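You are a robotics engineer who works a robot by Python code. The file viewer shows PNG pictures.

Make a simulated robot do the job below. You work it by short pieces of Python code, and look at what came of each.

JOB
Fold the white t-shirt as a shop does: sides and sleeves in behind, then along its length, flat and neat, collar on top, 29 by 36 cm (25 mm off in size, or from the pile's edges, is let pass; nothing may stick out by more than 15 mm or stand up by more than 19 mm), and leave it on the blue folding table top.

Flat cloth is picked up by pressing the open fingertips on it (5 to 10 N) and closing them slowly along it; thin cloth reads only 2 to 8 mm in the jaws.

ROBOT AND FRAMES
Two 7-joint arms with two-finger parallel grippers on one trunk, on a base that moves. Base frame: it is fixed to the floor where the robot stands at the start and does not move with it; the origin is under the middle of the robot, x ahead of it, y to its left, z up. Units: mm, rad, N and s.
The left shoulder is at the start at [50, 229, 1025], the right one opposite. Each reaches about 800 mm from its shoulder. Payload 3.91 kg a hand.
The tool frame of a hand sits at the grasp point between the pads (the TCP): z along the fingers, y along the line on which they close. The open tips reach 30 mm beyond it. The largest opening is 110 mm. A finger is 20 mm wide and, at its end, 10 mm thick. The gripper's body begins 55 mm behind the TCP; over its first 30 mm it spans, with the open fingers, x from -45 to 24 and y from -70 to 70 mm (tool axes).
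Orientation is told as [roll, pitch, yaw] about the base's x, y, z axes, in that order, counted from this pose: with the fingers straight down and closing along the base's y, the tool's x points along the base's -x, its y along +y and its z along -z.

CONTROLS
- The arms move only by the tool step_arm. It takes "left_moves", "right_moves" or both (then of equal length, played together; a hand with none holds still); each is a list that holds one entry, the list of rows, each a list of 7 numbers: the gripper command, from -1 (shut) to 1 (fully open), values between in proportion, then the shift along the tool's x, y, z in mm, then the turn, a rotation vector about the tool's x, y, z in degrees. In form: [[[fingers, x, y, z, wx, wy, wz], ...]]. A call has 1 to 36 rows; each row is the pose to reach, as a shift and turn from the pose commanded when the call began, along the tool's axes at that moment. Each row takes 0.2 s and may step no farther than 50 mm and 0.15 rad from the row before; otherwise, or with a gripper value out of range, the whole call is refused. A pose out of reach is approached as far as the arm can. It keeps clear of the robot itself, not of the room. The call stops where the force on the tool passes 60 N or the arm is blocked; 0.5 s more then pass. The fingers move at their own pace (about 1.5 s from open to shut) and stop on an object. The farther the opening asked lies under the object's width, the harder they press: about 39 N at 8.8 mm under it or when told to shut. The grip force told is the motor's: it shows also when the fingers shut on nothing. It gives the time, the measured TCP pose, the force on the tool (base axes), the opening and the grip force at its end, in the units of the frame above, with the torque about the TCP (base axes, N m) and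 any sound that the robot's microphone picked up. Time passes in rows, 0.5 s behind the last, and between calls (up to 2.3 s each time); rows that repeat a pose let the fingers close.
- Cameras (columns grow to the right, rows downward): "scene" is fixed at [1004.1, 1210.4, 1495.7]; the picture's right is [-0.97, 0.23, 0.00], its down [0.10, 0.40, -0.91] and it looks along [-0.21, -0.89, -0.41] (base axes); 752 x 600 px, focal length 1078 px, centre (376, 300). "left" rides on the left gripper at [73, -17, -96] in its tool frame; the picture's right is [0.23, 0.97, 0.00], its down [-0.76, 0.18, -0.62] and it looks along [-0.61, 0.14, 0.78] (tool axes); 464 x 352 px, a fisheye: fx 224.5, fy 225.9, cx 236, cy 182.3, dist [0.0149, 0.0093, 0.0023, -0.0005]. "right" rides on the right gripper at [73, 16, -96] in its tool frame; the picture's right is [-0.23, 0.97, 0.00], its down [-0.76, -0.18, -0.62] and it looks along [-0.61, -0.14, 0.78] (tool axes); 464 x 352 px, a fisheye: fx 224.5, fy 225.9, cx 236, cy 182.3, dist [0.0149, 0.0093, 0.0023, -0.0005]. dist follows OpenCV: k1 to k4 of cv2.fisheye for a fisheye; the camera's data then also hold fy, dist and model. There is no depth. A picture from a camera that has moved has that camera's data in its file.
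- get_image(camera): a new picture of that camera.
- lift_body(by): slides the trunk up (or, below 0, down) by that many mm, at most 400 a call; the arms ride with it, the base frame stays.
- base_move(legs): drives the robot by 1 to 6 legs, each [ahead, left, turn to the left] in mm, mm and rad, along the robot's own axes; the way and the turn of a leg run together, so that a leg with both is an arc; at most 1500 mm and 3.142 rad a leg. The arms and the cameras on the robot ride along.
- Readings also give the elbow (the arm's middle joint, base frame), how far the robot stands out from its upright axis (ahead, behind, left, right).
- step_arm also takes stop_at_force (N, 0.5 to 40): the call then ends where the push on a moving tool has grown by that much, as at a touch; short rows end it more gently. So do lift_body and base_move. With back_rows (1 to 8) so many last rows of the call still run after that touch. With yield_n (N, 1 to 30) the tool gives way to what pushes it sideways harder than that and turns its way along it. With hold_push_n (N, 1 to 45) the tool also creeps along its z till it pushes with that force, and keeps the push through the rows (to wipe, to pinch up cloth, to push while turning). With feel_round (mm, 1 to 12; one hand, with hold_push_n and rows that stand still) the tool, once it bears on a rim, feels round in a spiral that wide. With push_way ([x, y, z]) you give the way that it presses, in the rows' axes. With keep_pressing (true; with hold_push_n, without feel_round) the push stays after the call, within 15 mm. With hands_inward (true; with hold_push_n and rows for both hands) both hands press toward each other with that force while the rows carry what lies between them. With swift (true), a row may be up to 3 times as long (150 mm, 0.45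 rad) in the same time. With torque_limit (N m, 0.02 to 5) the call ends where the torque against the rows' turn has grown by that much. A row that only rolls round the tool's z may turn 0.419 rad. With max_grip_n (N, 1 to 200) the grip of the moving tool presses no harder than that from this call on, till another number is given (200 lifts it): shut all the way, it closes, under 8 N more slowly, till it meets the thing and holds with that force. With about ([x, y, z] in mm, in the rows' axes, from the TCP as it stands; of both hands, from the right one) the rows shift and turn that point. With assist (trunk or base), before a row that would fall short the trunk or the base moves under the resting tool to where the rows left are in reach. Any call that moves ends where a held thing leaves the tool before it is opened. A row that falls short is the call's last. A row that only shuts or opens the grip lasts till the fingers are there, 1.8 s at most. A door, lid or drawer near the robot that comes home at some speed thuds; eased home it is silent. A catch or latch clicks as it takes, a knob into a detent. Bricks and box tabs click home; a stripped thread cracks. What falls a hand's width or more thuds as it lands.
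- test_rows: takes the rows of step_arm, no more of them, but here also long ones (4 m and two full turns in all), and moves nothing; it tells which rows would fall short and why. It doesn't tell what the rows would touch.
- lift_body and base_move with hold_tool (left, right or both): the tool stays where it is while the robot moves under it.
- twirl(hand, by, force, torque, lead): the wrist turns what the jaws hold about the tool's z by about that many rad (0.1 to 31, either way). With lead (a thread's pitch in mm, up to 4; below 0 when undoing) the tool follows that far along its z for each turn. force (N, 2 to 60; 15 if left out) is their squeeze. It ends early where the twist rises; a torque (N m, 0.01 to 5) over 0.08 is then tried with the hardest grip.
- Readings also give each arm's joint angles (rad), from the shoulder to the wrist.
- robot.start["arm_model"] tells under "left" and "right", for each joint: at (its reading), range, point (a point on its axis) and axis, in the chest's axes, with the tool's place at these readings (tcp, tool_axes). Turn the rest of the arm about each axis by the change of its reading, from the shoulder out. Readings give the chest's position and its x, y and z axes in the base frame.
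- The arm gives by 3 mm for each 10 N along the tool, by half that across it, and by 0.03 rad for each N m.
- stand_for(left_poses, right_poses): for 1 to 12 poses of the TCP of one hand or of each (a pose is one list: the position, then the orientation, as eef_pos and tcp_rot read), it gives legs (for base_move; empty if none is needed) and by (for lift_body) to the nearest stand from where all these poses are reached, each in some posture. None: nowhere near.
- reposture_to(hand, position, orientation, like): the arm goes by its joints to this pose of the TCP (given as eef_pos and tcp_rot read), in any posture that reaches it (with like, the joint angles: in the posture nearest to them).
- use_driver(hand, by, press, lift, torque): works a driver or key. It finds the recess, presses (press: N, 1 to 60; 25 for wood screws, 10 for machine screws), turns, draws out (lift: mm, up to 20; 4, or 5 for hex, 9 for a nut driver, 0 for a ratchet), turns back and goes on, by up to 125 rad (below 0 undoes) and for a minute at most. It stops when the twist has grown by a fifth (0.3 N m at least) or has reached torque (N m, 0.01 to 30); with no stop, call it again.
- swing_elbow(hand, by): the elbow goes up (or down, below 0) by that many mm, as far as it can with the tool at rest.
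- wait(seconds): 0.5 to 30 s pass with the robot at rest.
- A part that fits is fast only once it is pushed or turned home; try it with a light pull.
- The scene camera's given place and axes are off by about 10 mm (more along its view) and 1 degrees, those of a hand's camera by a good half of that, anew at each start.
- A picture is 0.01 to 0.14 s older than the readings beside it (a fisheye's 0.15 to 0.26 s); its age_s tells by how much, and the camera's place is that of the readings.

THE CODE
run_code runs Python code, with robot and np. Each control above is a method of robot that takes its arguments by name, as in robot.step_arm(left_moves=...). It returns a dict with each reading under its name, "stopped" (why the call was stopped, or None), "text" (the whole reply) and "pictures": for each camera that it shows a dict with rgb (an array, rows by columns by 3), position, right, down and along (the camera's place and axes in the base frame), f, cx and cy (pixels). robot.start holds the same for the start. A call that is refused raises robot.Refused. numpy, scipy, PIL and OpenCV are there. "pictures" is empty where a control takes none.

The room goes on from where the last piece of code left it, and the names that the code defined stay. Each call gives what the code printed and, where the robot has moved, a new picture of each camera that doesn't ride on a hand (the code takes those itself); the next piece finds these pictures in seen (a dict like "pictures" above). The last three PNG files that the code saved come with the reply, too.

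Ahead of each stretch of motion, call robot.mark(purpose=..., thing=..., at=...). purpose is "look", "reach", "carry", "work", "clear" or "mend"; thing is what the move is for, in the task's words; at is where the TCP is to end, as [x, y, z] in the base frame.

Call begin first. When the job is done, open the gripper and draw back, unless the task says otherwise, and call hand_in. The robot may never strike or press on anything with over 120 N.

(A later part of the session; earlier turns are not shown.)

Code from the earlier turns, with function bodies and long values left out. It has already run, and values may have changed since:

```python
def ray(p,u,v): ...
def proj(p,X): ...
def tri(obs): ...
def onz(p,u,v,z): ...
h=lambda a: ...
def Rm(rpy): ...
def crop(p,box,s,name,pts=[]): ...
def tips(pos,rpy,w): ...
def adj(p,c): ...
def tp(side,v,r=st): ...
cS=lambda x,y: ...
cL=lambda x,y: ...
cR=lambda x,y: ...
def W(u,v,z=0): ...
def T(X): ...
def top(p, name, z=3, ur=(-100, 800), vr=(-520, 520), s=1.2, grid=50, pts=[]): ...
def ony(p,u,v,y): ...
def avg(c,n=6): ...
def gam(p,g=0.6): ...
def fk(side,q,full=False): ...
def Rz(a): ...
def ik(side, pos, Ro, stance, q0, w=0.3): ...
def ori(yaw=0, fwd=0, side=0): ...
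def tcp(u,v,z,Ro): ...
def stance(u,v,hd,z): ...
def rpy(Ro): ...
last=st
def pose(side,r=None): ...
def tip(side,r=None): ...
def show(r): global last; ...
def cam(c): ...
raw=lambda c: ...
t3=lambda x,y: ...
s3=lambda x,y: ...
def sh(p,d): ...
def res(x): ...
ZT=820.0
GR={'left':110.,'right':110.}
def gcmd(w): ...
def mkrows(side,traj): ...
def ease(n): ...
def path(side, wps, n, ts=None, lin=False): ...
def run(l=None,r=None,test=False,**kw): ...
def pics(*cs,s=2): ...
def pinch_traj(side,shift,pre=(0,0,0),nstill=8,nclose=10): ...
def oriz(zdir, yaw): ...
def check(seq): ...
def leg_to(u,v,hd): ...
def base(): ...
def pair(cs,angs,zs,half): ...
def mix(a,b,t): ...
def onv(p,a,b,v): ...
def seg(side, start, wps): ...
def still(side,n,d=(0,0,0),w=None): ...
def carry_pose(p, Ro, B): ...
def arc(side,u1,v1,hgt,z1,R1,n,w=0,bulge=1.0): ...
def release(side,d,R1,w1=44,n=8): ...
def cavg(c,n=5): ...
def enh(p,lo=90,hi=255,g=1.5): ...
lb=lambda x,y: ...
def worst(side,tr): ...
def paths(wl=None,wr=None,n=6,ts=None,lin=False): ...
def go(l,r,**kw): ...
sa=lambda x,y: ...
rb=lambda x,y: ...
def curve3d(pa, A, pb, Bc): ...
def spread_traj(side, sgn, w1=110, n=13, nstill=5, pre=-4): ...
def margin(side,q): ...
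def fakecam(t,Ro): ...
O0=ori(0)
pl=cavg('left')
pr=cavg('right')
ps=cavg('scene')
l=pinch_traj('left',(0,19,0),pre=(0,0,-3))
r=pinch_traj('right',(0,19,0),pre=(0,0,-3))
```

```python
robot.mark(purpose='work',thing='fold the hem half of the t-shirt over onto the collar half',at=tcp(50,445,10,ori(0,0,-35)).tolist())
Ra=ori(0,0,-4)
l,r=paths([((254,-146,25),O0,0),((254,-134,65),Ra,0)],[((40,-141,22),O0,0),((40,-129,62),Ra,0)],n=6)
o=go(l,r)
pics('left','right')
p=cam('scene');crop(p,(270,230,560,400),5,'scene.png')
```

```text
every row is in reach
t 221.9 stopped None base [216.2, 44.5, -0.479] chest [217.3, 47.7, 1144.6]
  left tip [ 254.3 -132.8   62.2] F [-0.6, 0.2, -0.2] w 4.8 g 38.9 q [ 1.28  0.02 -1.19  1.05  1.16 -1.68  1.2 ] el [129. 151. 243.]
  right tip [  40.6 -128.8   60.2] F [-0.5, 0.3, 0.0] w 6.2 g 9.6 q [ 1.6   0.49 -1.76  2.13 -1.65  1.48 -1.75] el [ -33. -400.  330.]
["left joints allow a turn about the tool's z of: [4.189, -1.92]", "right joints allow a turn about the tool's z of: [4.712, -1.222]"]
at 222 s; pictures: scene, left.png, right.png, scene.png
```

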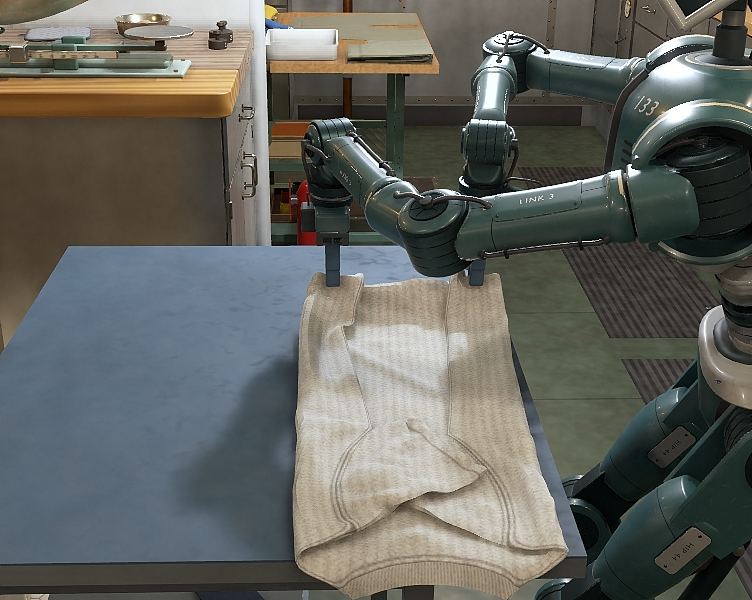

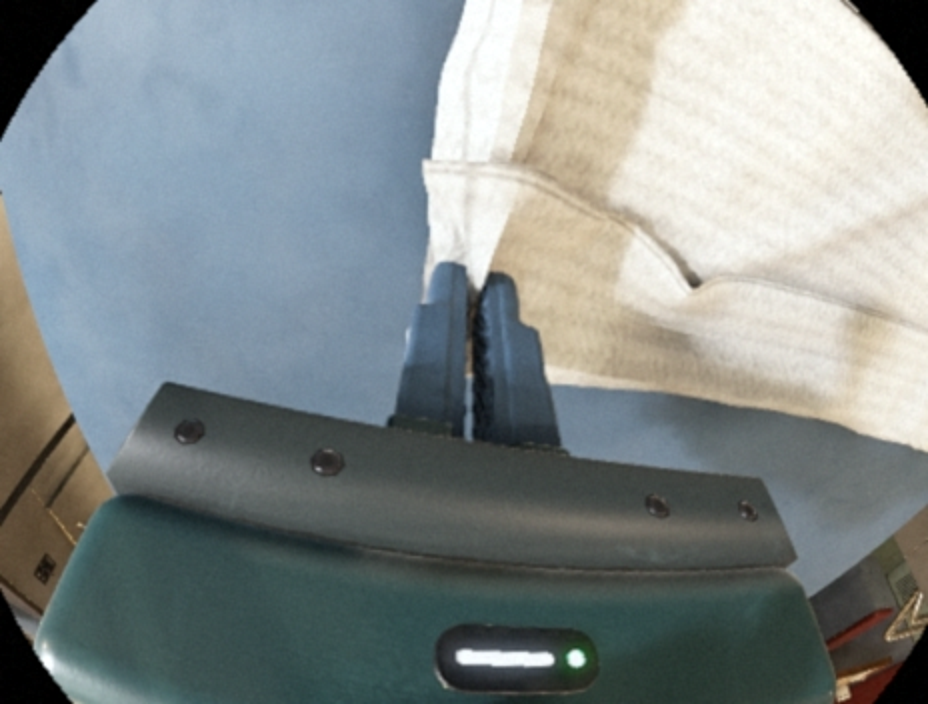

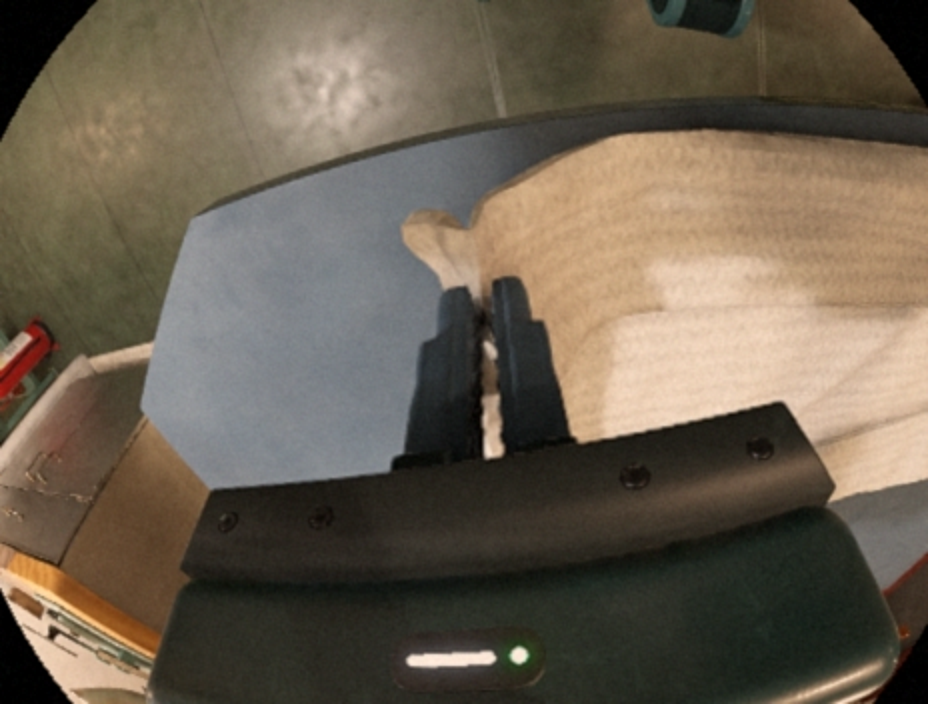

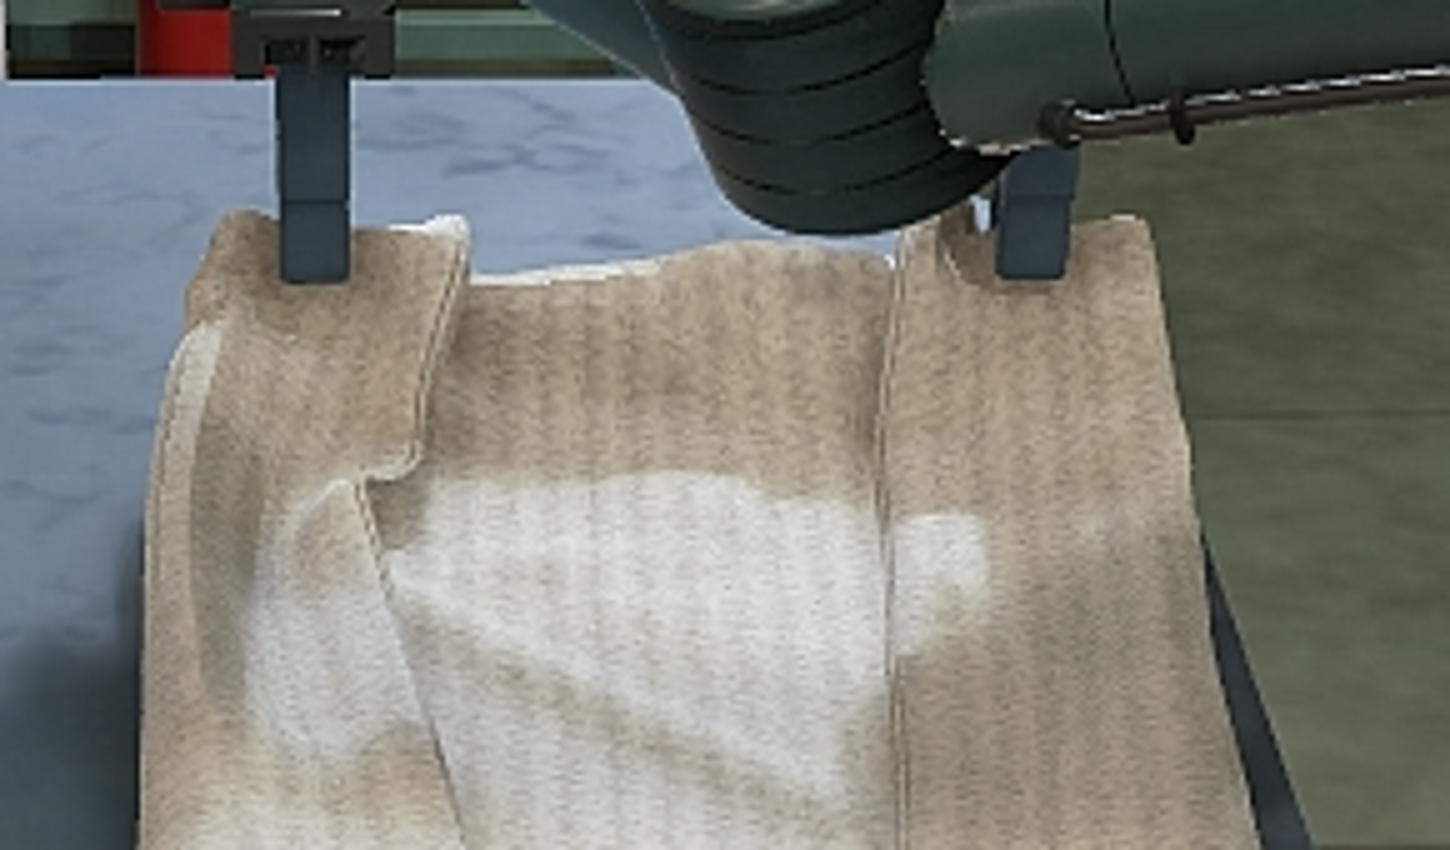

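```python
cz=1145
B0=stance(*base(),cz);B1=stance(-262,262,-15,cz)
for fin in [(-275,560,-10),(-275,580,-10)]:
    B2=stance(*fin,cz);print(fin)
    R1=ori(0,0,-15);R2=ori(0,0,-35)
    check([(B0,(255,-70,170,ori(0,0,-10)),(42,-66,168,ori(0,0,-10))),(B0,(256,20,242,R1),(43,24,240,R1)),(B1,(258,255,242,R1),(45,259,240,R1)),
       (stance(-268,410,-12.5,cz),(258,255,242,R1),(45,259,240,R1)),(B2,(258,255,242,R1),(45,259,240,R1)),
       (B2,(260,340,160,ori(0,0,-25)),(47,344,158,ori(0,0,-25))),(B2,(262,400,70,R2),(49,404,68,R2)),(B2,(263,435,16,R2),(50,439,12,R2))])
```

```text
(-275, 560, -10)
[ 1.35  0.28 -1.02  1.39  1.3  -1.83  1.26] 0.0 [149. 224. 269.] | [ 1.81  0.2  -1.58  1.98 -1.35  1.69 -1.64] 0.0 [   3. -326.  398.]
[ 1.38  0.52 -0.85  1.57  1.47 -1.94  1.24] 0.0 [145. 300. 286.] | [ 1.96 -0.14 -1.48  1.63 -1.2   1.84 -1.61] 0.0 [  12. -218.  442.]
[ 1.38  0.52 -0.85  1.57  1.47 -1.94  1.24] 0.0 [147. 535. 286.] | [ 1.96 -0.14 -1.48  1.63 -1.2   1.84 -1.61] 0.0 [ 15.  17. 442.]
[ 1.64  0.1  -1.22  1.08  1.56 -1.67  1.21] 0.0 [135. 567. 355.] | [ 1.92  0.37 -1.49  1.99 -1.23  1.89 -1.73] 0.0 [-19.  23. 428.]
[ 1.81 -0.35 -1.57  0.51  1.87 -1.36  1.06] 41.1 [ 64. 605. 392.] | [ 1.92  0.9  -1.53  2.11 -1.35  1.96 -2.11] 0.0 [-112.   66.  398.]
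[ 1.65 -0.03 -1.6   0.92  1.86 -1.2   1.09] 0.0 [113. 695. 350.] | [ 1.79  0.52 -1.67  2.12 -1.48  1.91 -1.74] 0.0 [-20. 145. 382.]
[ 1.45  0.28 -1.62  1.25  1.79 -0.91  1.03] 0.0 [122. 790. 286.] | [ 1.61  0.16 -1.86  1.92 -1.62  1.91 -1.56] 0.0 [ 33. 242. 331.]
[ 1.35  0.36 -1.64  1.27  1.77 -0.84  0.95] 0.0 [115. 815. 259.] | [ 1.49  0.03 -1.93  1.77 -1.7   1.85 -1.54] 0.0 [ 40. 282. 294.]
(-275, 580, -10)
[ 1.35  0.28 -1.02  1.39  1.3  -1.83  1.26] 0.0 [149. 224. 269.] | [ 1.81  0.2  -1.58  1.98 -1.35  1.69 -1.64] 0.0 [   3. -326.  398.]
[ 1.38  0.52 -0.85  1.57  1.47 -1.94  1.24] 0.0 [145. 300. 286.] | [ 1.96 -0.14 -1.48  1.63 -1.2   1.84 -1.61] 0.0 [  12. -218.  442.]
[ 1.38  0.52 -0.85  1.57  1.47 -1.94  1.24] 0.0 [147. 535. 286.] | [ 1.96 -0.14 -1.48  1.63 -1.2   1.84 -1.61] 0.0 [ 15.  17. 442.]
[ 1.64  0.1  -1.22  1.08  1.56 -1.67  1.21] 0.0 [135. 567. 355.] | [ 1.92  0.37 -1.49  1.99 -1.23  1.89 -1.73] 0.0 [-19.  23. 428.]
[ 1.8  -0.35 -1.57  0.55  1.86 -1.3   1.09] 53.3 [ 64. 625. 391.] | [ 1.94  0.95 -1.55  2.11 -1.37  1.96 -2.17] 0.0 [-128.   77.  396.]
[ 1.65 -0.11 -1.6   0.81  1.86 -1.21  1.06] 0.0 [105. 690. 349.] | [ 1.79  0.58 -1.69  2.14 -1.5   1.9  -1.79] 0.0 [-33. 148. 382.]
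[ 1.45  0.22 -1.62  1.18  1.79 -0.91  1.03] 0.0 [122. 790. 286.] | [ 1.61  0.23 -1.86  1.96 -1.65  1.91 -1.58] 0.0 [ 27. 242. 331.]
[ 1.35  0.3  -1.65  1.22  1.77 -0.84  0.96] 0.0 [117. 816. 259.] | [ 1.49  0.09 -1.93  1.82 -1.73  1.85 -1.55] 0.0 [ 37. 283. 294.]
at 222 s; pictures: none, as the robot has not moved
```

```python
for fin in [(-262,510,-15),(-255,520,-12),(-250,535,-15)]:
    B2=stance(*fin,cz);print(fin)
    check([(B1,(258,255,242,R1),(45,259,240,R1)),
       (stance(-260,400,-15,cz),(258,255,242,R1),(45,259,240,R1)),(B2,(258,255,242,R1),(45,259,240,R1)),
       (B2,(260,340,160,ori(0,0,-25)),(47,344,158,ori(0,0,-25))),(B2,(262,400,70,R2),(49,404,68,R2)),(B2,(263,435,16,R2),(50,439,12,R2)),(B2,(263,455,16,R2),(50,459,12,R2)),(B2,(255,505,-8,ori(0,0,-50)),(52,505,-8,ori(0,0,-50)))])
print(last['stands out'],robot.start['arm_model']['left'])
```

```text
(-262, 510, -15)
[ 1.38  0.52 -0.86  1.57  1.47 -1.93  1.24] 0.0 [147. 535. 287.] | [ 1.95 -0.14 -1.47  1.63 -1.2   1.85 -1.61] 0.0 [ 16.  17. 440.]
[ 1.57  0.19 -1.11  1.22  1.48 -1.75  1.28] 0.0 [155. 567. 333.] | [ 1.91  0.3  -1.47  1.96 -1.23  1.89 -1.72] 0.0 [-16.  22. 428.]
[ 1.68 -0.23 -1.15  0.62  1.43 -1.65  1.11] 0.0 [108. 557. 367.] | [ 1.89  0.65 -1.48  2.07 -1.31  1.94 -1.97] 0.0 [-81.  46. 409.]
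[ 1.36  0.25 -1.12  1.33  1.4  -1.48  1.26] 0.0 [150. 698. 269.] | [ 1.78  0.26 -1.65  2.02 -1.44  1.9  -1.67] 0.0 [  0. 141. 387.]
[ 1.07  0.52 -1.07  1.55  1.38 -1.22  1.12] 0.0 [121. 787. 199.] | [ 1.62 -0.09 -1.85  1.77 -1.56  1.89 -1.55] 0.0 [ 36. 242. 335.]
[ 0.96  0.6  -1.08  1.55  1.38 -1.13  1.01] 0.0 [103. 815. 180.] | [ 1.5  -0.23 -1.94  1.6  -1.64  1.83 -1.55] 0.0 [ 36. 284. 298.]
[ 0.94  0.65 -1.07  1.58  1.41 -1.13  0.98] 0.0 [ 97. 831. 181.] | [ 1.49 -0.29 -1.94  1.54 -1.63  1.84 -1.55] 0.0 [ 35. 303. 295.]
[ 0.66  0.81 -0.88  1.6   1.68 -0.93  0.6 ] 0.0 [ 44. 887. 156.] | [ 1.31 -0.35 -1.91  1.4  -1.8   1.96 -1.59] 53.1 [ 23. 325. 246.]
(-255, 520, -12)
[ 1.38  0.52 -0.86  1.57  1.47 -1.93  1.24] 0.0 [147. 535. 287.] | [ 1.95 -0.14 -1.47  1.63 -1.2   1.85 -1.61] 0.0 [ 16.  17. 440.]
[ 1.57  0.19 -1.11  1.22  1.48 -1.75  1.28] 0.0 [155. 567. 333.] | [ 1.91  0.3  -1.47  1.96 -1.23  1.89 -1.72] 0.0 [-16.  22. 428.]
[ 1.83 -0.35 -1.57  0.44  1.89 -1.52  1.02] 1.8 [ 84. 554. 397.] | [ 1.9   0.76 -1.47  2.15 -1.29  1.95 -1.95] 0.0 [-74.  44. 404.]
[ 1.66  0.21 -1.59  1.26  1.79 -1.18  1.24] 0.0 [150. 713. 351.] | [ 1.78  0.35 -1.65  2.1  -1.43  1.91 -1.62] 0.0 [ 14. 139. 384.]
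[ 1.44  0.49 -1.61  1.49  1.71 -0.89  1.12] 0.0 [143. 800. 286.] | [ 1.61 -0.   -1.85  1.86 -1.56  1.9  -1.48] 0.0 [ 54. 241. 331.]
[ 1.34  0.56 -1.64  1.5   1.69 -0.82  1.03] 0.0 [132. 824. 261.] | [ 1.5  -0.14 -1.94  1.7  -1.64  1.84 -1.48] 0.0 [ 55. 283. 295.]
[ 1.33  0.62 -1.64  1.54  1.71 -0.82  1.  ] 0.0 [126. 841. 262.] | [ 1.48 -0.2  -1.93  1.63 -1.63  1.85 -1.49] 0.0 [ 55. 301. 292.]
[ 1.05  0.83 -1.44  1.57  1.96 -0.68  0.54] 0.0 [ 78. 902. 216.] | [ 1.35 -0.35 -1.96  1.4  -1.7   1.96 -1.53] 36.7 [ 42. 350. 256.]
(-250, 535, -15)
[ 1.38  0.52 -0.86  1.57  1.47 -1.93  1.24] 0.0 [147. 535. 287.] | [ 1.95 -0.14 -1.47  1.63 -1.2   1.85 -1.61] 0.0 [ 16.  17. 440.]
[ 1.57  0.19 -1.11  1.22  1.48 -1.75  1.28] 0.0 [155. 567. 333.] | [ 1.91  0.3  -1.47  1.96 -1.23  1.89 -1.72] 0.0 [-16.  22. 428.]
[ 1.72 -0.34 -1.16  0.47  1.44 -1.63  1.08] 0.0 [ 99. 555. 375.] | [ 1.89  0.75 -1.47  2.13 -1.31  1.95 -2.02] 0.0 [-91.  53. 403.]
[ 1.37  0.19 -1.14  1.3   1.38 -1.47  1.3 ] 0.0 [161. 703. 272.] | [ 1.77  0.35 -1.64  2.1  -1.45  1.91 -1.67] 0.0 [ -1. 141. 384.]
[ 1.09  0.46 -1.11  1.54  1.35 -1.2   1.18] 0.0 [137. 795. 200.] | [ 1.61 -0.01 -1.85  1.88 -1.59  1.9  -1.52] 0.0 [ 44. 241. 331.]
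[ 0.98  0.55 -1.12  1.56  1.35 -1.11  1.08] 0.0 [119. 825. 179.] | [ 1.49 -0.14 -1.94  1.72 -1.67  1.84 -1.51] 0.0 [ 48. 282. 295.]
[ 0.96  0.61 -1.11  1.59  1.37 -1.11  1.05] 0.0 [114. 842. 181.] | [ 1.48 -0.2  -1.93  1.66 -1.66  1.85 -1.51] 0.0 [ 48. 301. 291.]
[ 0.69  0.78 -0.94  1.63  1.62 -0.89  0.68] 0.0 [ 62. 903. 154.] | [ 1.35 -0.35 -1.97  1.44 -1.73  1.96 -1.55] 37.2 [ 38. 349. 256.]
[590.0, 300.0, 300.0, 410.0] {'at': [2.56912, 0.24068, -1.83661, 1.46852, -0.61854, 1.71199, -1.98985], 'range': [[-1.15192, 2.96706], [-0.40143, 2.56563], [-2.56563, 2.56563], [0.03491, 2.51327], [-2.86234, 2.86234], [-2.00713, 2.00713], [-3.00197, 3.00197]], 'point': [[50.0, 164.6, 0.0], [50.0, 229.0, 0.0], [98.9, 251.2, 75.9], [220.0, 284.1, 254.1], [267.9, 203.6, 283.1], [349.0, 18.4, 310.4], [348.8, 18.7, 255.4]], 'axis': [[0.0, -1.0, 0.0], [-0.8405, 0.0, 0.5417], [-0.5261, -0.2383, -0.8163], [0.7771, 0.2551, -0.5753], [-0.3973, 0.9079, -0.134], [0.9162, 0.4008, -0.0008], [0.0035, -0.0059, 1.0]], 'slides': [False, False, False, False, False, False, False], 'tcp': [348.3, 19.5, 120.4], 'tool_axes': [[-1.0, 0.0067, 0.0036], [0.0067, 1.0, 0.0059], [-0.0035, 0.0059, -1.0]]}
at 222 s; pictures: none, as the robot has not moved
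```

```python
l,r=paths([((255,-70,170),ori(0,0,-10),0),((257,18,243),R1,0)],[((41,-66,168),ori(0,0,-10),0),((42,22,241),R1,0)],n=10)
o=go(l,r)
p=cam('scene');crop(p,(250,130,620,600),2.5,'a.png')
o=robot.base_move(legs=[leg_to(-261,255,-15)]);show(o)
p=cam('scene');crop(p,(250,130,620,600),2.5,'b.png')
pics('right')
```

```text
every row is in reach
t 224.7 stopped None base [216.2, 44.5, -0.479] chest [217.3, 47.6, 1144.9]
  left tip [256.8  18.5 242.4] F [-0.5, 0.4, -0.5] w 4.5 g 38.7 q [ 1.52  0.58 -1.07  1.56  1.61 -1.79  1.24] el [143. 321. 321.]
  right tip [ 41.9  22.1 240.4] F [-0.5, 0.3, -0.1] w 6.2 g 9.7 q [ 2.06 -0.12 -1.57  1.65 -1.1   1.74 -1.66] el [   1. -218.  470.]
["left joints allow a turn about the tool's z of: [4.189, -1.745]", "right joints allow a turn about the tool's z of: [3.316, -1.396]"]
Traceback (most recent call last):
  File "code76", line 3, in <module>
    p=cam('scene');crop(p,(250,130,620,600),2.5,'a.png')
                   ~~~~^^^^^^^^^^^^^^^^^^^^^^^^^^^^^^^^^
  File "code3", line 8, in crop
    im=Image.fromarray(p['rgb']).crop(box); im=im.resize((im.width*s,im.height*s),Image.BICUBIC)
                                               ~~~~~~~~~^^^^^^^^^^^^^^^^^^^^^^^^^^^^^^^^^^^^^^^^
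TypeError: 'float' object cannot be interpreted as an integer
at 225 s; pictures: scene
```

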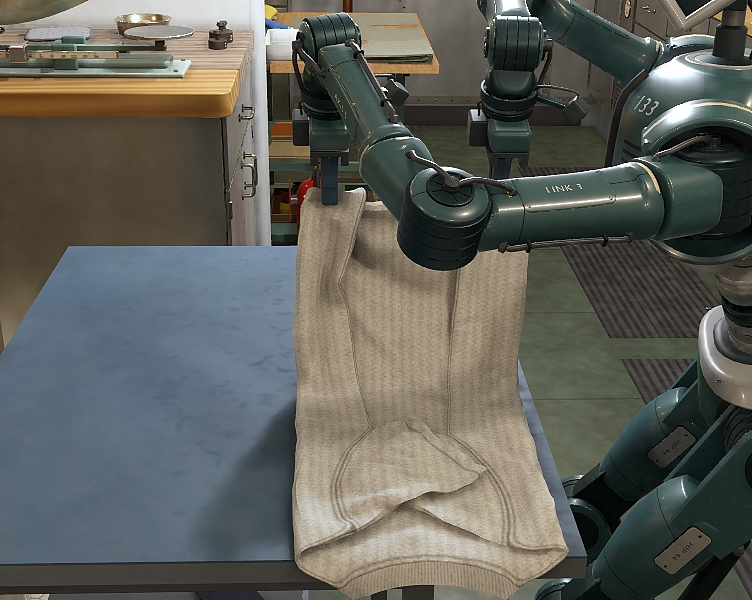

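```python
o=robot.base_move(legs=[leg_to(-261,255,-15)]);show(o)
p=cam('scene');crop(p,(250,130,620,600),2,'b.png')
pics('left','right')
```

```text
t 228.3 stopped None base [266.4, 271.0, -0.482] chest [267.8, 268.0, 1145.1]
  left tip [258.8 242.8 241.7] F [-0.6, 0.7, -0.3] w 4.5 g 38.7 q [ 1.52  0.58 -1.08  1.56  1.61 -1.79  1.24] el [146. 546. 320.]
  right tip [ 44.  246.8 240. ] F [-0.4, 0.6, -0.3] w 6.2 g 9.2 q [ 2.06 -0.12 -1.57  1.65 -1.1   1.74 -1.66] el [  1.   7. 470.]
at 229 s; pictures: scene, b.png, left.png, right.png
```

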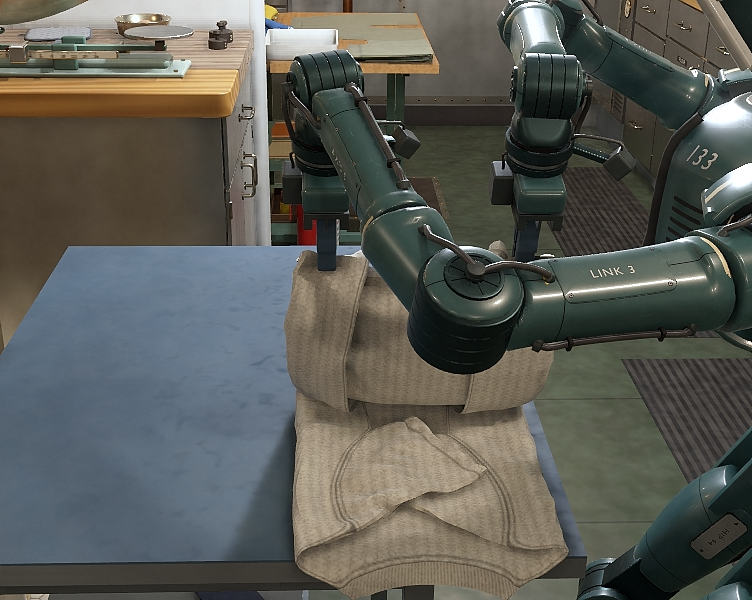

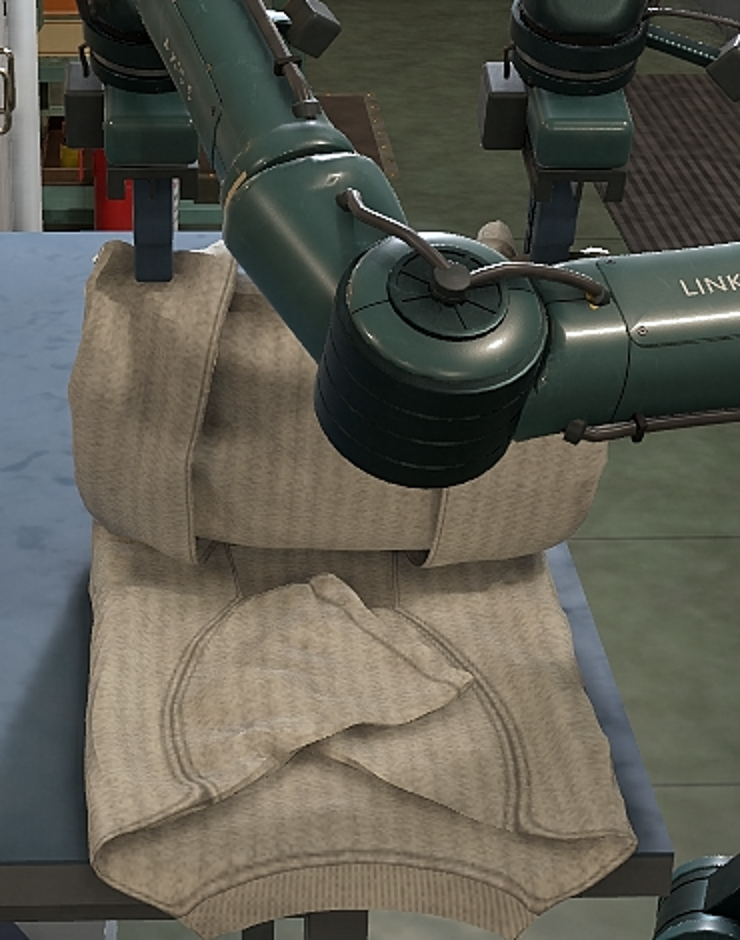

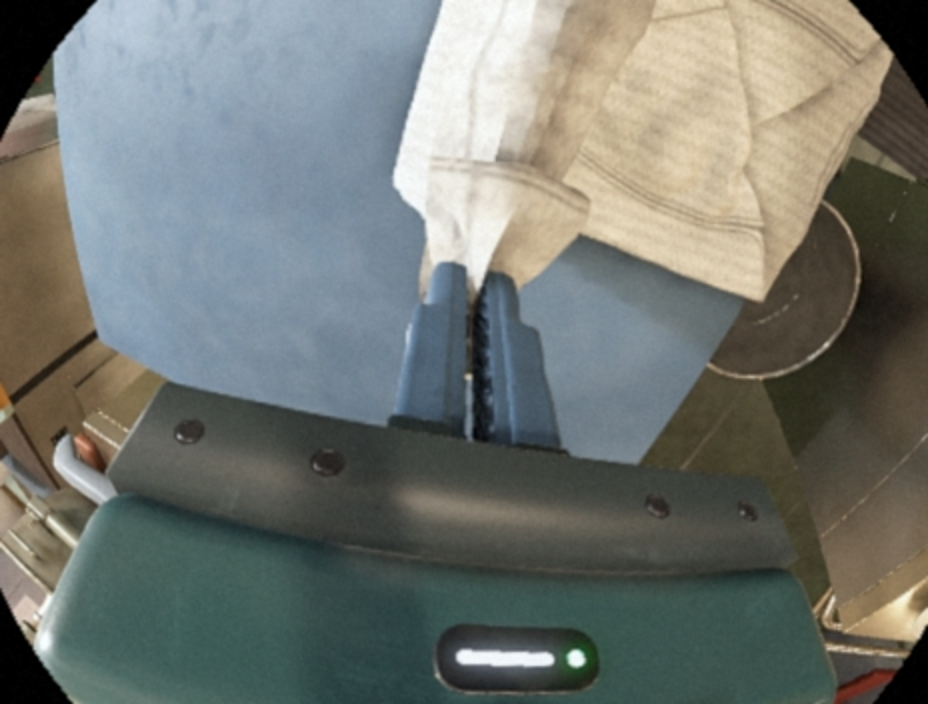

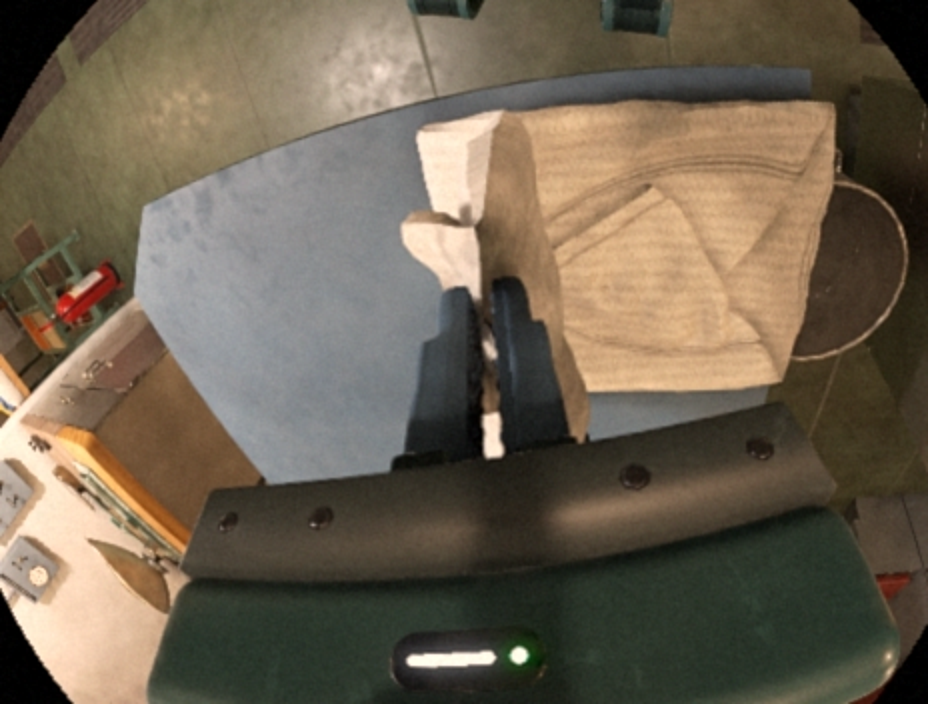

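```python
o=robot.base_move(legs=[leg_to(-258,515,-15)],hold_tool='both');show(o)
l,r=paths([((260,330,175),ori(0,0,-25),0),((261,392,85),ori(0,0,-33),0),((262,412,45),R2,0)],[((47,334,173),ori(0,0,-25),0),((48,396,83),ori(0,0,-33),0),((49,416,42),R2,0)],n=12)
o=go(l,r)
pl,pr=pics('left','right')
```

```text
t 234.9 stopped None base [325.1, 517.6, -0.475] chest [327.3, 517.8, 1145.5]
  left tip [258.3 243.4 241.4] F [-0.6, 0.3, -0.3] w 4.5 g 38.8 q [ 1.71 -0.29 -1.18  0.52  1.46 -1.62  1.08] el [100. 544. 374.]
  right tip [ 43.9 247.5 240.3] F [-0.1, 0.5, 0.0] w 6.2 g 10.1 q [ 2.03  0.71 -1.63  2.1  -1.26  1.83 -2.03] el [-100.   41.  435.]
every row is in reach
t 237.9 stopped None base [325.1, 517.6, -0.475] chest [327.1, 517.5, 1145.2]
  left tip [261.8 411.6  45. ] F [-0.8, 0.1, 0.1] w 4.5 g 38.8 q [ 1.05  0.55 -1.13  1.56  1.39 -1.14  1.1 ] el [120. 802. 196.]
  right tip [ 48.5 416.   41.8] F [-0.5, 0.4, 0.3] w 4.5 g 38.8 q [ 1.73 -0.19 -2.02  1.74 -1.46  1.68 -1.53] el [ 41. 278. 364.]
["left joints allow a turn about the tool's z of: [4.014, -1.92]", "right joints allow a turn about the tool's z of: [4.538, -1.396]"]
at 239 s; pictures: scene, left.png, right.png
```

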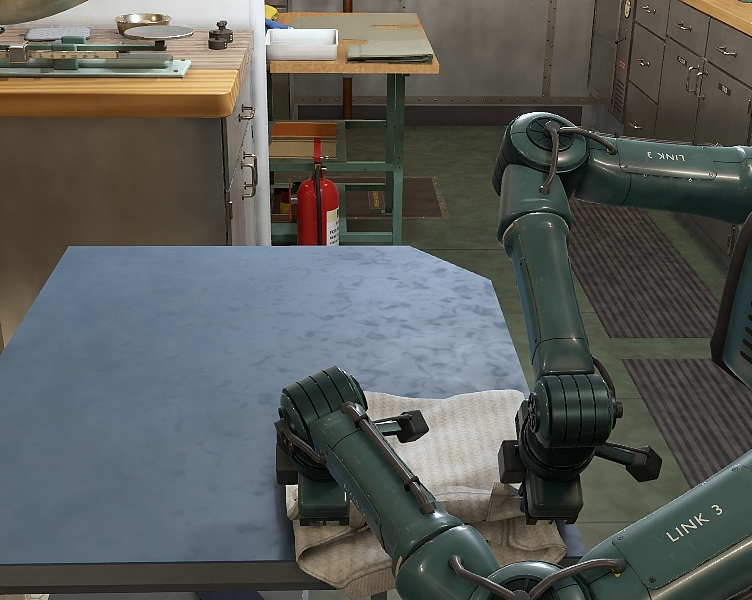

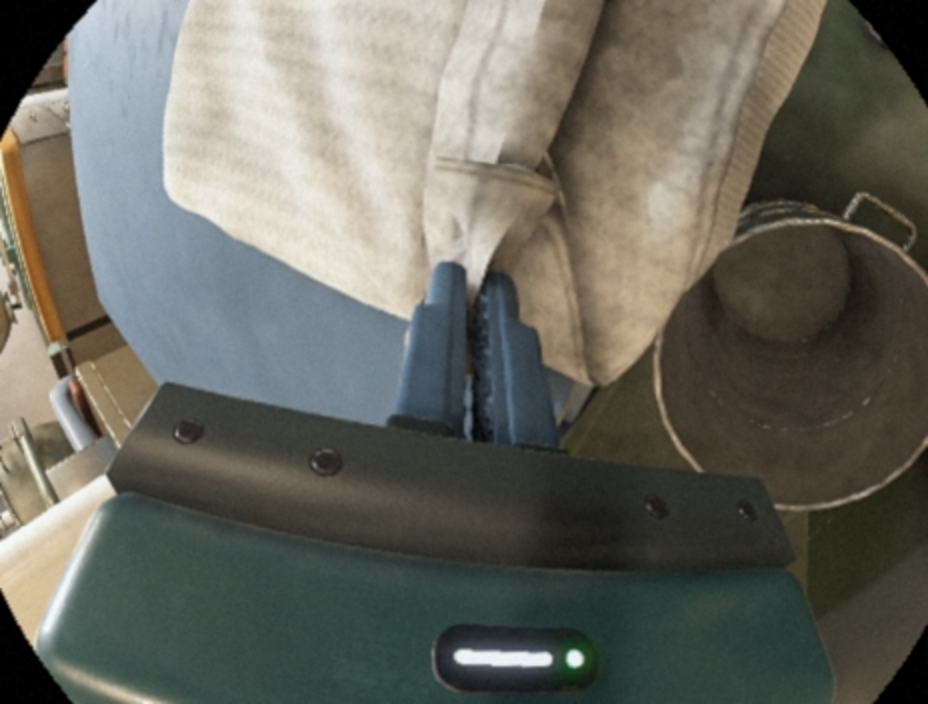

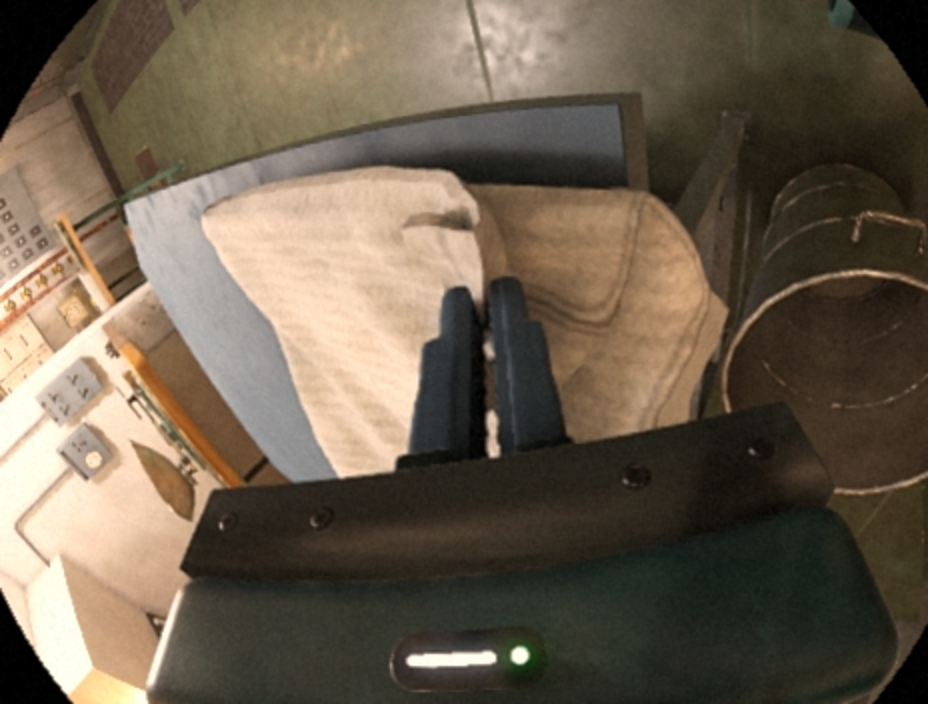

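```python
pl=cavg('left');pr=cavg('right');ps=cavg('scene')
top(pl,'a.png',z=10,ur=(-40,360),vr=(80,560),s=2.2,grid=20)
top(pr,'b.png',z=10,ur=(-40,360),vr=(80,560),s=2.2,grid=20)
top(ps,'c.png',z=15,ur=(-40,360),vr=(80,560),s=2.2,grid=20)
```

```text
at 241 s; pictures: a.png, b.png, c.png
```

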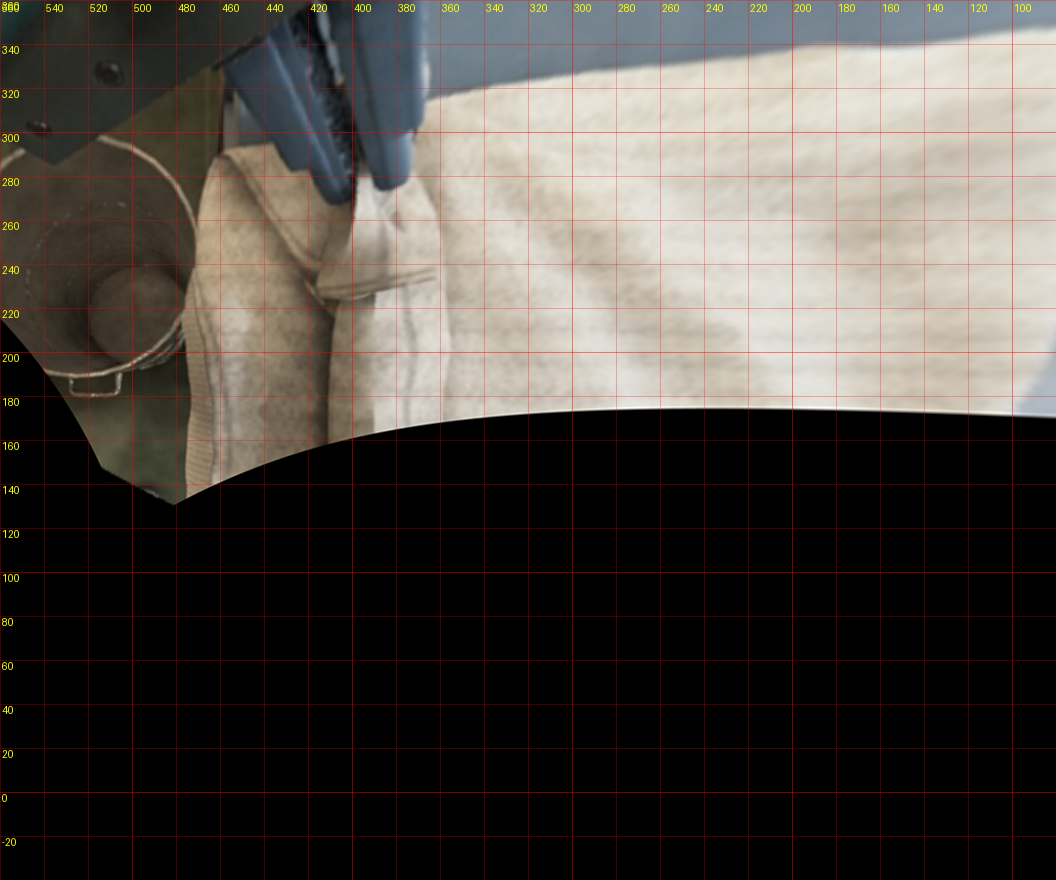

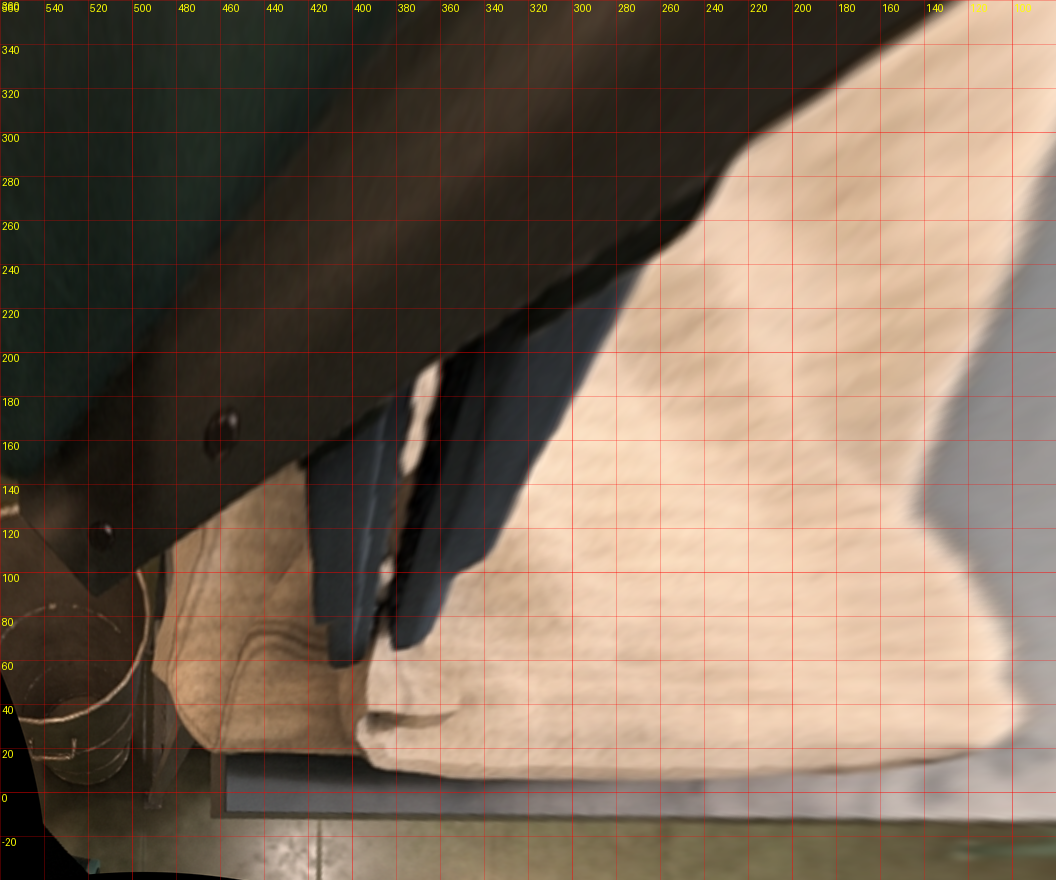

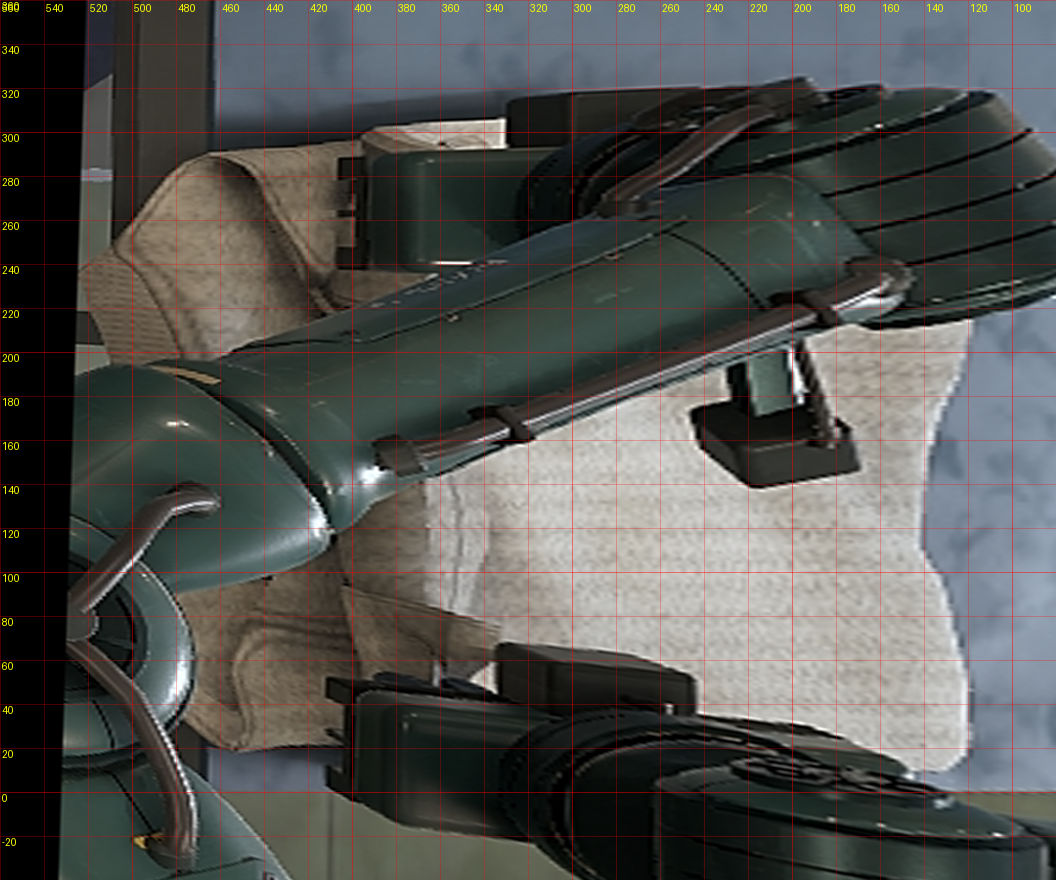

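```python
for n,p in (('l',pl),('r',pr),('s',ps)): print(n,T(np.array(p['position'])).round())
def ray(p,u,v,z):
    c=T(np.array(p['position']));d=np.array([u,v,z])-c
    return [(c+d*(zz-c[2])/d[2]).round() .tolist() for zz in (5,10,15,20,25,30,35,40)]
print('near r',ray(pr,30,95,10));print('near s',ray(ps,20,122,15))
print('mid r',ray(pr,128,143,10));print('mid s',ray(ps,112,142,15))
print('200 l',ray(pl,200,82,10));print('200 s',ray(ps,205,120,15));print('200 r',ray(pr,240,98,10))
print(onz(pl,*h(172,198),ZT+25) if False else '')
top(pl,'a.png',z=25,ur=(-40,360),vr=(80,560),s=2.2,grid=20)
top(pr,'b.png',z=25,ur=(-40,360),vr=(80,560),s=2.2,grid=20)
```

```text
l [189. 473. 160.]
r [-30. 502. 139.]
s [ 249. 1337.  685.]
near r [[32.0, 79.0, 5.0], [30.0, 95.0, 10.0], [28.0, 111.0, 15.0], [25.0, 127.0, 20.0], [23.0, 142.0, 25.0], [21.0, 158.0, 30.0], [18.0, 174.0, 35.0], [16.0, 190.0, 40.0]]
near s [[17.0, 104.0, 5.0], [18.0, 113.0, 10.0], [20.0, 122.0, 15.0], [22.0, 131.0, 20.0], [23.0, 140.0, 25.0], [25.0, 149.0, 30.0], [27.0, 158.0, 35.0], [29.0, 167.0, 40.0]]
mid r [[134.0, 129.0, 5.0], [128.0, 143.0, 10.0], [122.0, 157.0, 15.0], [116.0, 171.0, 20.0], [110.0, 185.0, 25.0], [104.0, 199.0, 30.0], [97.0, 213.0, 35.0], [91.0, 226.0, 40.0]]
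mid s [[110.0, 124.0, 5.0], [111.0, 133.0, 10.0], [112.0, 142.0, 15.0], [113.0, 151.0, 20.0], [114.0, 160.0, 25.0], [115.0, 169.0, 30.0], [116.0, 178.0, 35.0], [117.0, 187.0, 40.0]]
200 l [[200.0, 69.0, 5.0], [200.0, 82.0, 10.0], [200.0, 95.0, 15.0], [199.0, 108.0, 20.0], [199.0, 121.0, 25.0], [199.0, 134.0, 30.0], [198.0, 147.0, 35.0], [198.0, 160.0, 40.0]]
200 s [[204.0, 102.0, 5.0], [205.0, 111.0, 10.0], [205.0, 120.0, 15.0], [205.0, 129.0, 20.0], [206.0, 138.0, 25.0], [206.0, 147.0, 30.0], [206.0, 156.0, 35.0], [207.0, 165.0, 40.0]]
200 r [[250.0, 82.0, 5.0], [240.0, 98.0, 10.0], [230.0, 114.0, 15.0], [219.0, 129.0, 20.0], [209.0, 145.0, 25.0], [198.0, 161.0, 30.0], [188.0, 176.0, 35.0], [177.0, 192.0, 40.0]]
at 241 s; pictures: a.png, b.png
```

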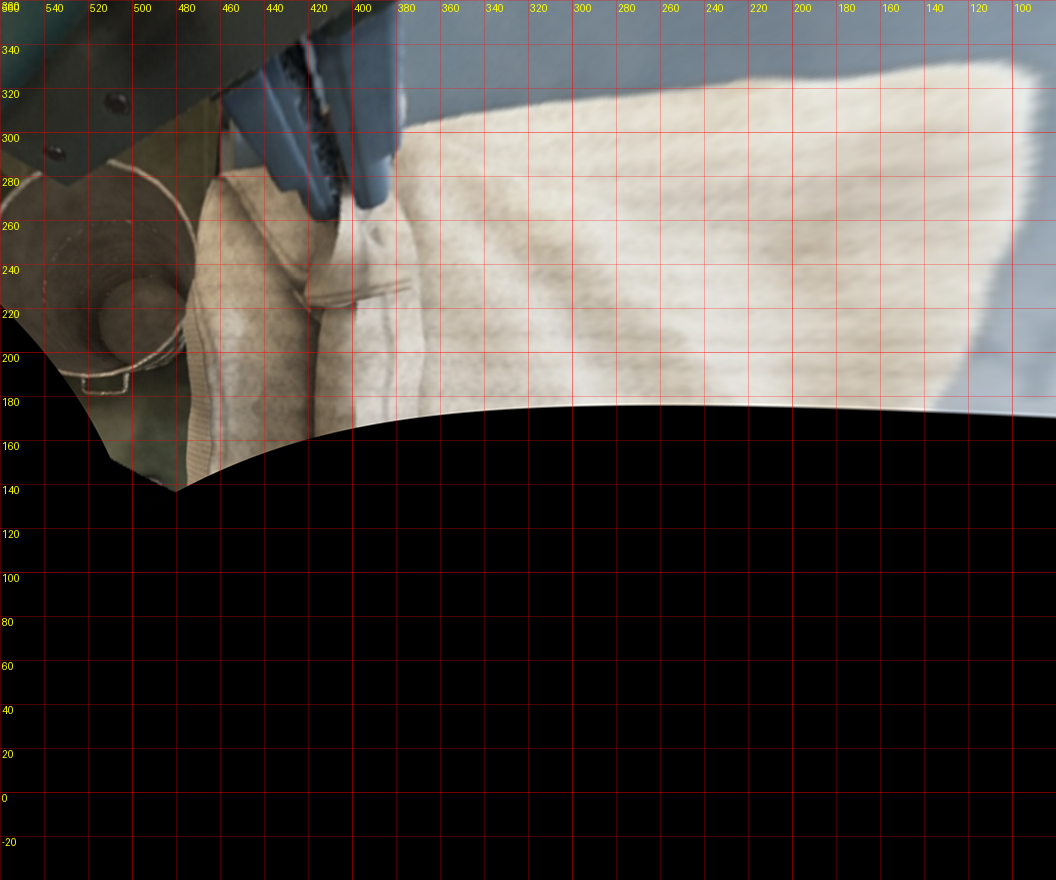

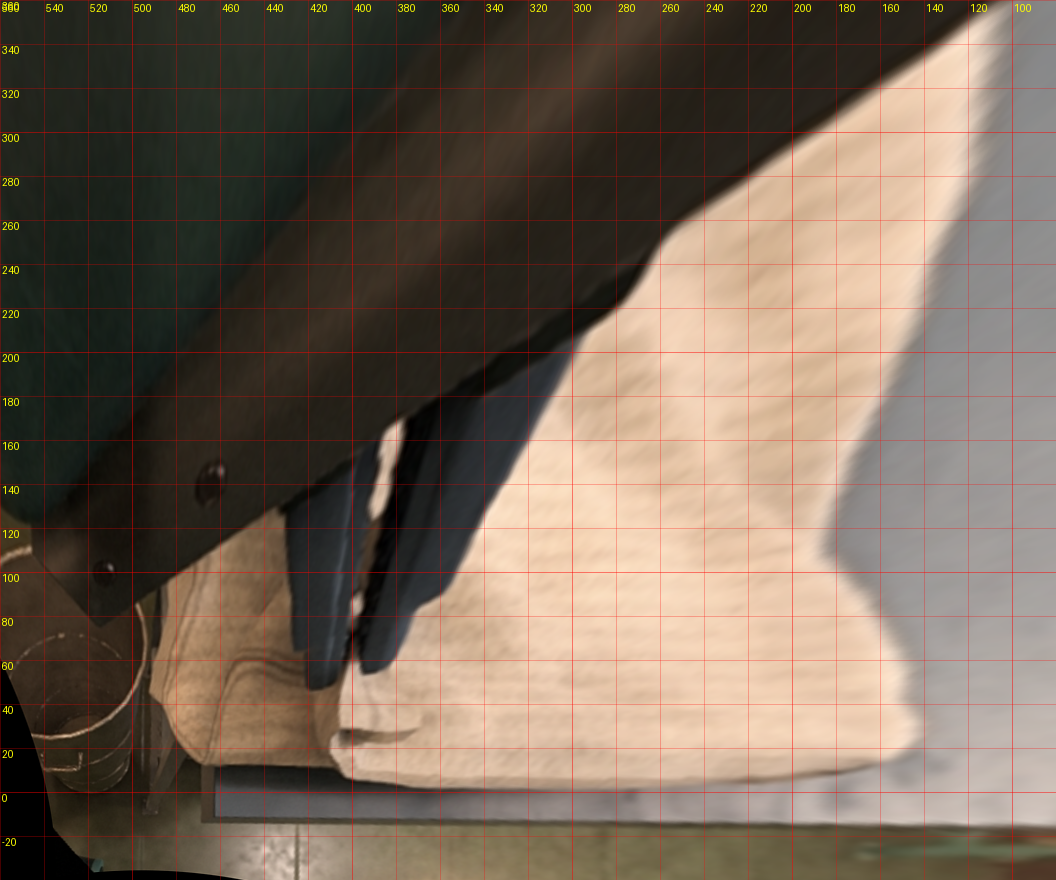

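```python
l,r=paths([((261,428,36),R2,0),((260,439,26),R2,0)],[((49,432,33),R2,0),((49,443,22),R2,0)],n=5)
o=go(l,r)
pl=cavg('left');pr=cavg('right');ps=cavg('scene')
crop(pl,(0,0,464,352),2,'left.png');crop(pr,(0,0,464,352),2,'right.png')
top(ps,'c.png',z=20,ur=(-40,360),vr=(80,560),s=2.2,grid=20)
```

```text
every row is in reach
t 241.9 stopped None base [325.1, 517.6, -0.475] chest [327.1, 517.8, 1145.2]
  left tip [259.7 439.2  26.2] F [-0.8, -0.4, 1.0] w 4.5 g 39.3 q [ 0.99  0.62 -1.12  1.59  1.41 -1.11  1.03] el [109. 825. 189.]
  right tip [ 49.2 443.1  22.1] F [-0.4, 0.2, 0.8] w 4.5 g 38.9 q [ 1.67 -0.29 -2.04  1.64 -1.47  1.68 -1.53] el [ 41. 305. 346.]
["left joints allow a turn about the tool's z of: [4.014, -1.92]", "right joints allow a turn about the tool's z of: [4.538, -1.396]"]
at 244 s; pictures: scene, left.png, right.png, c.png
```

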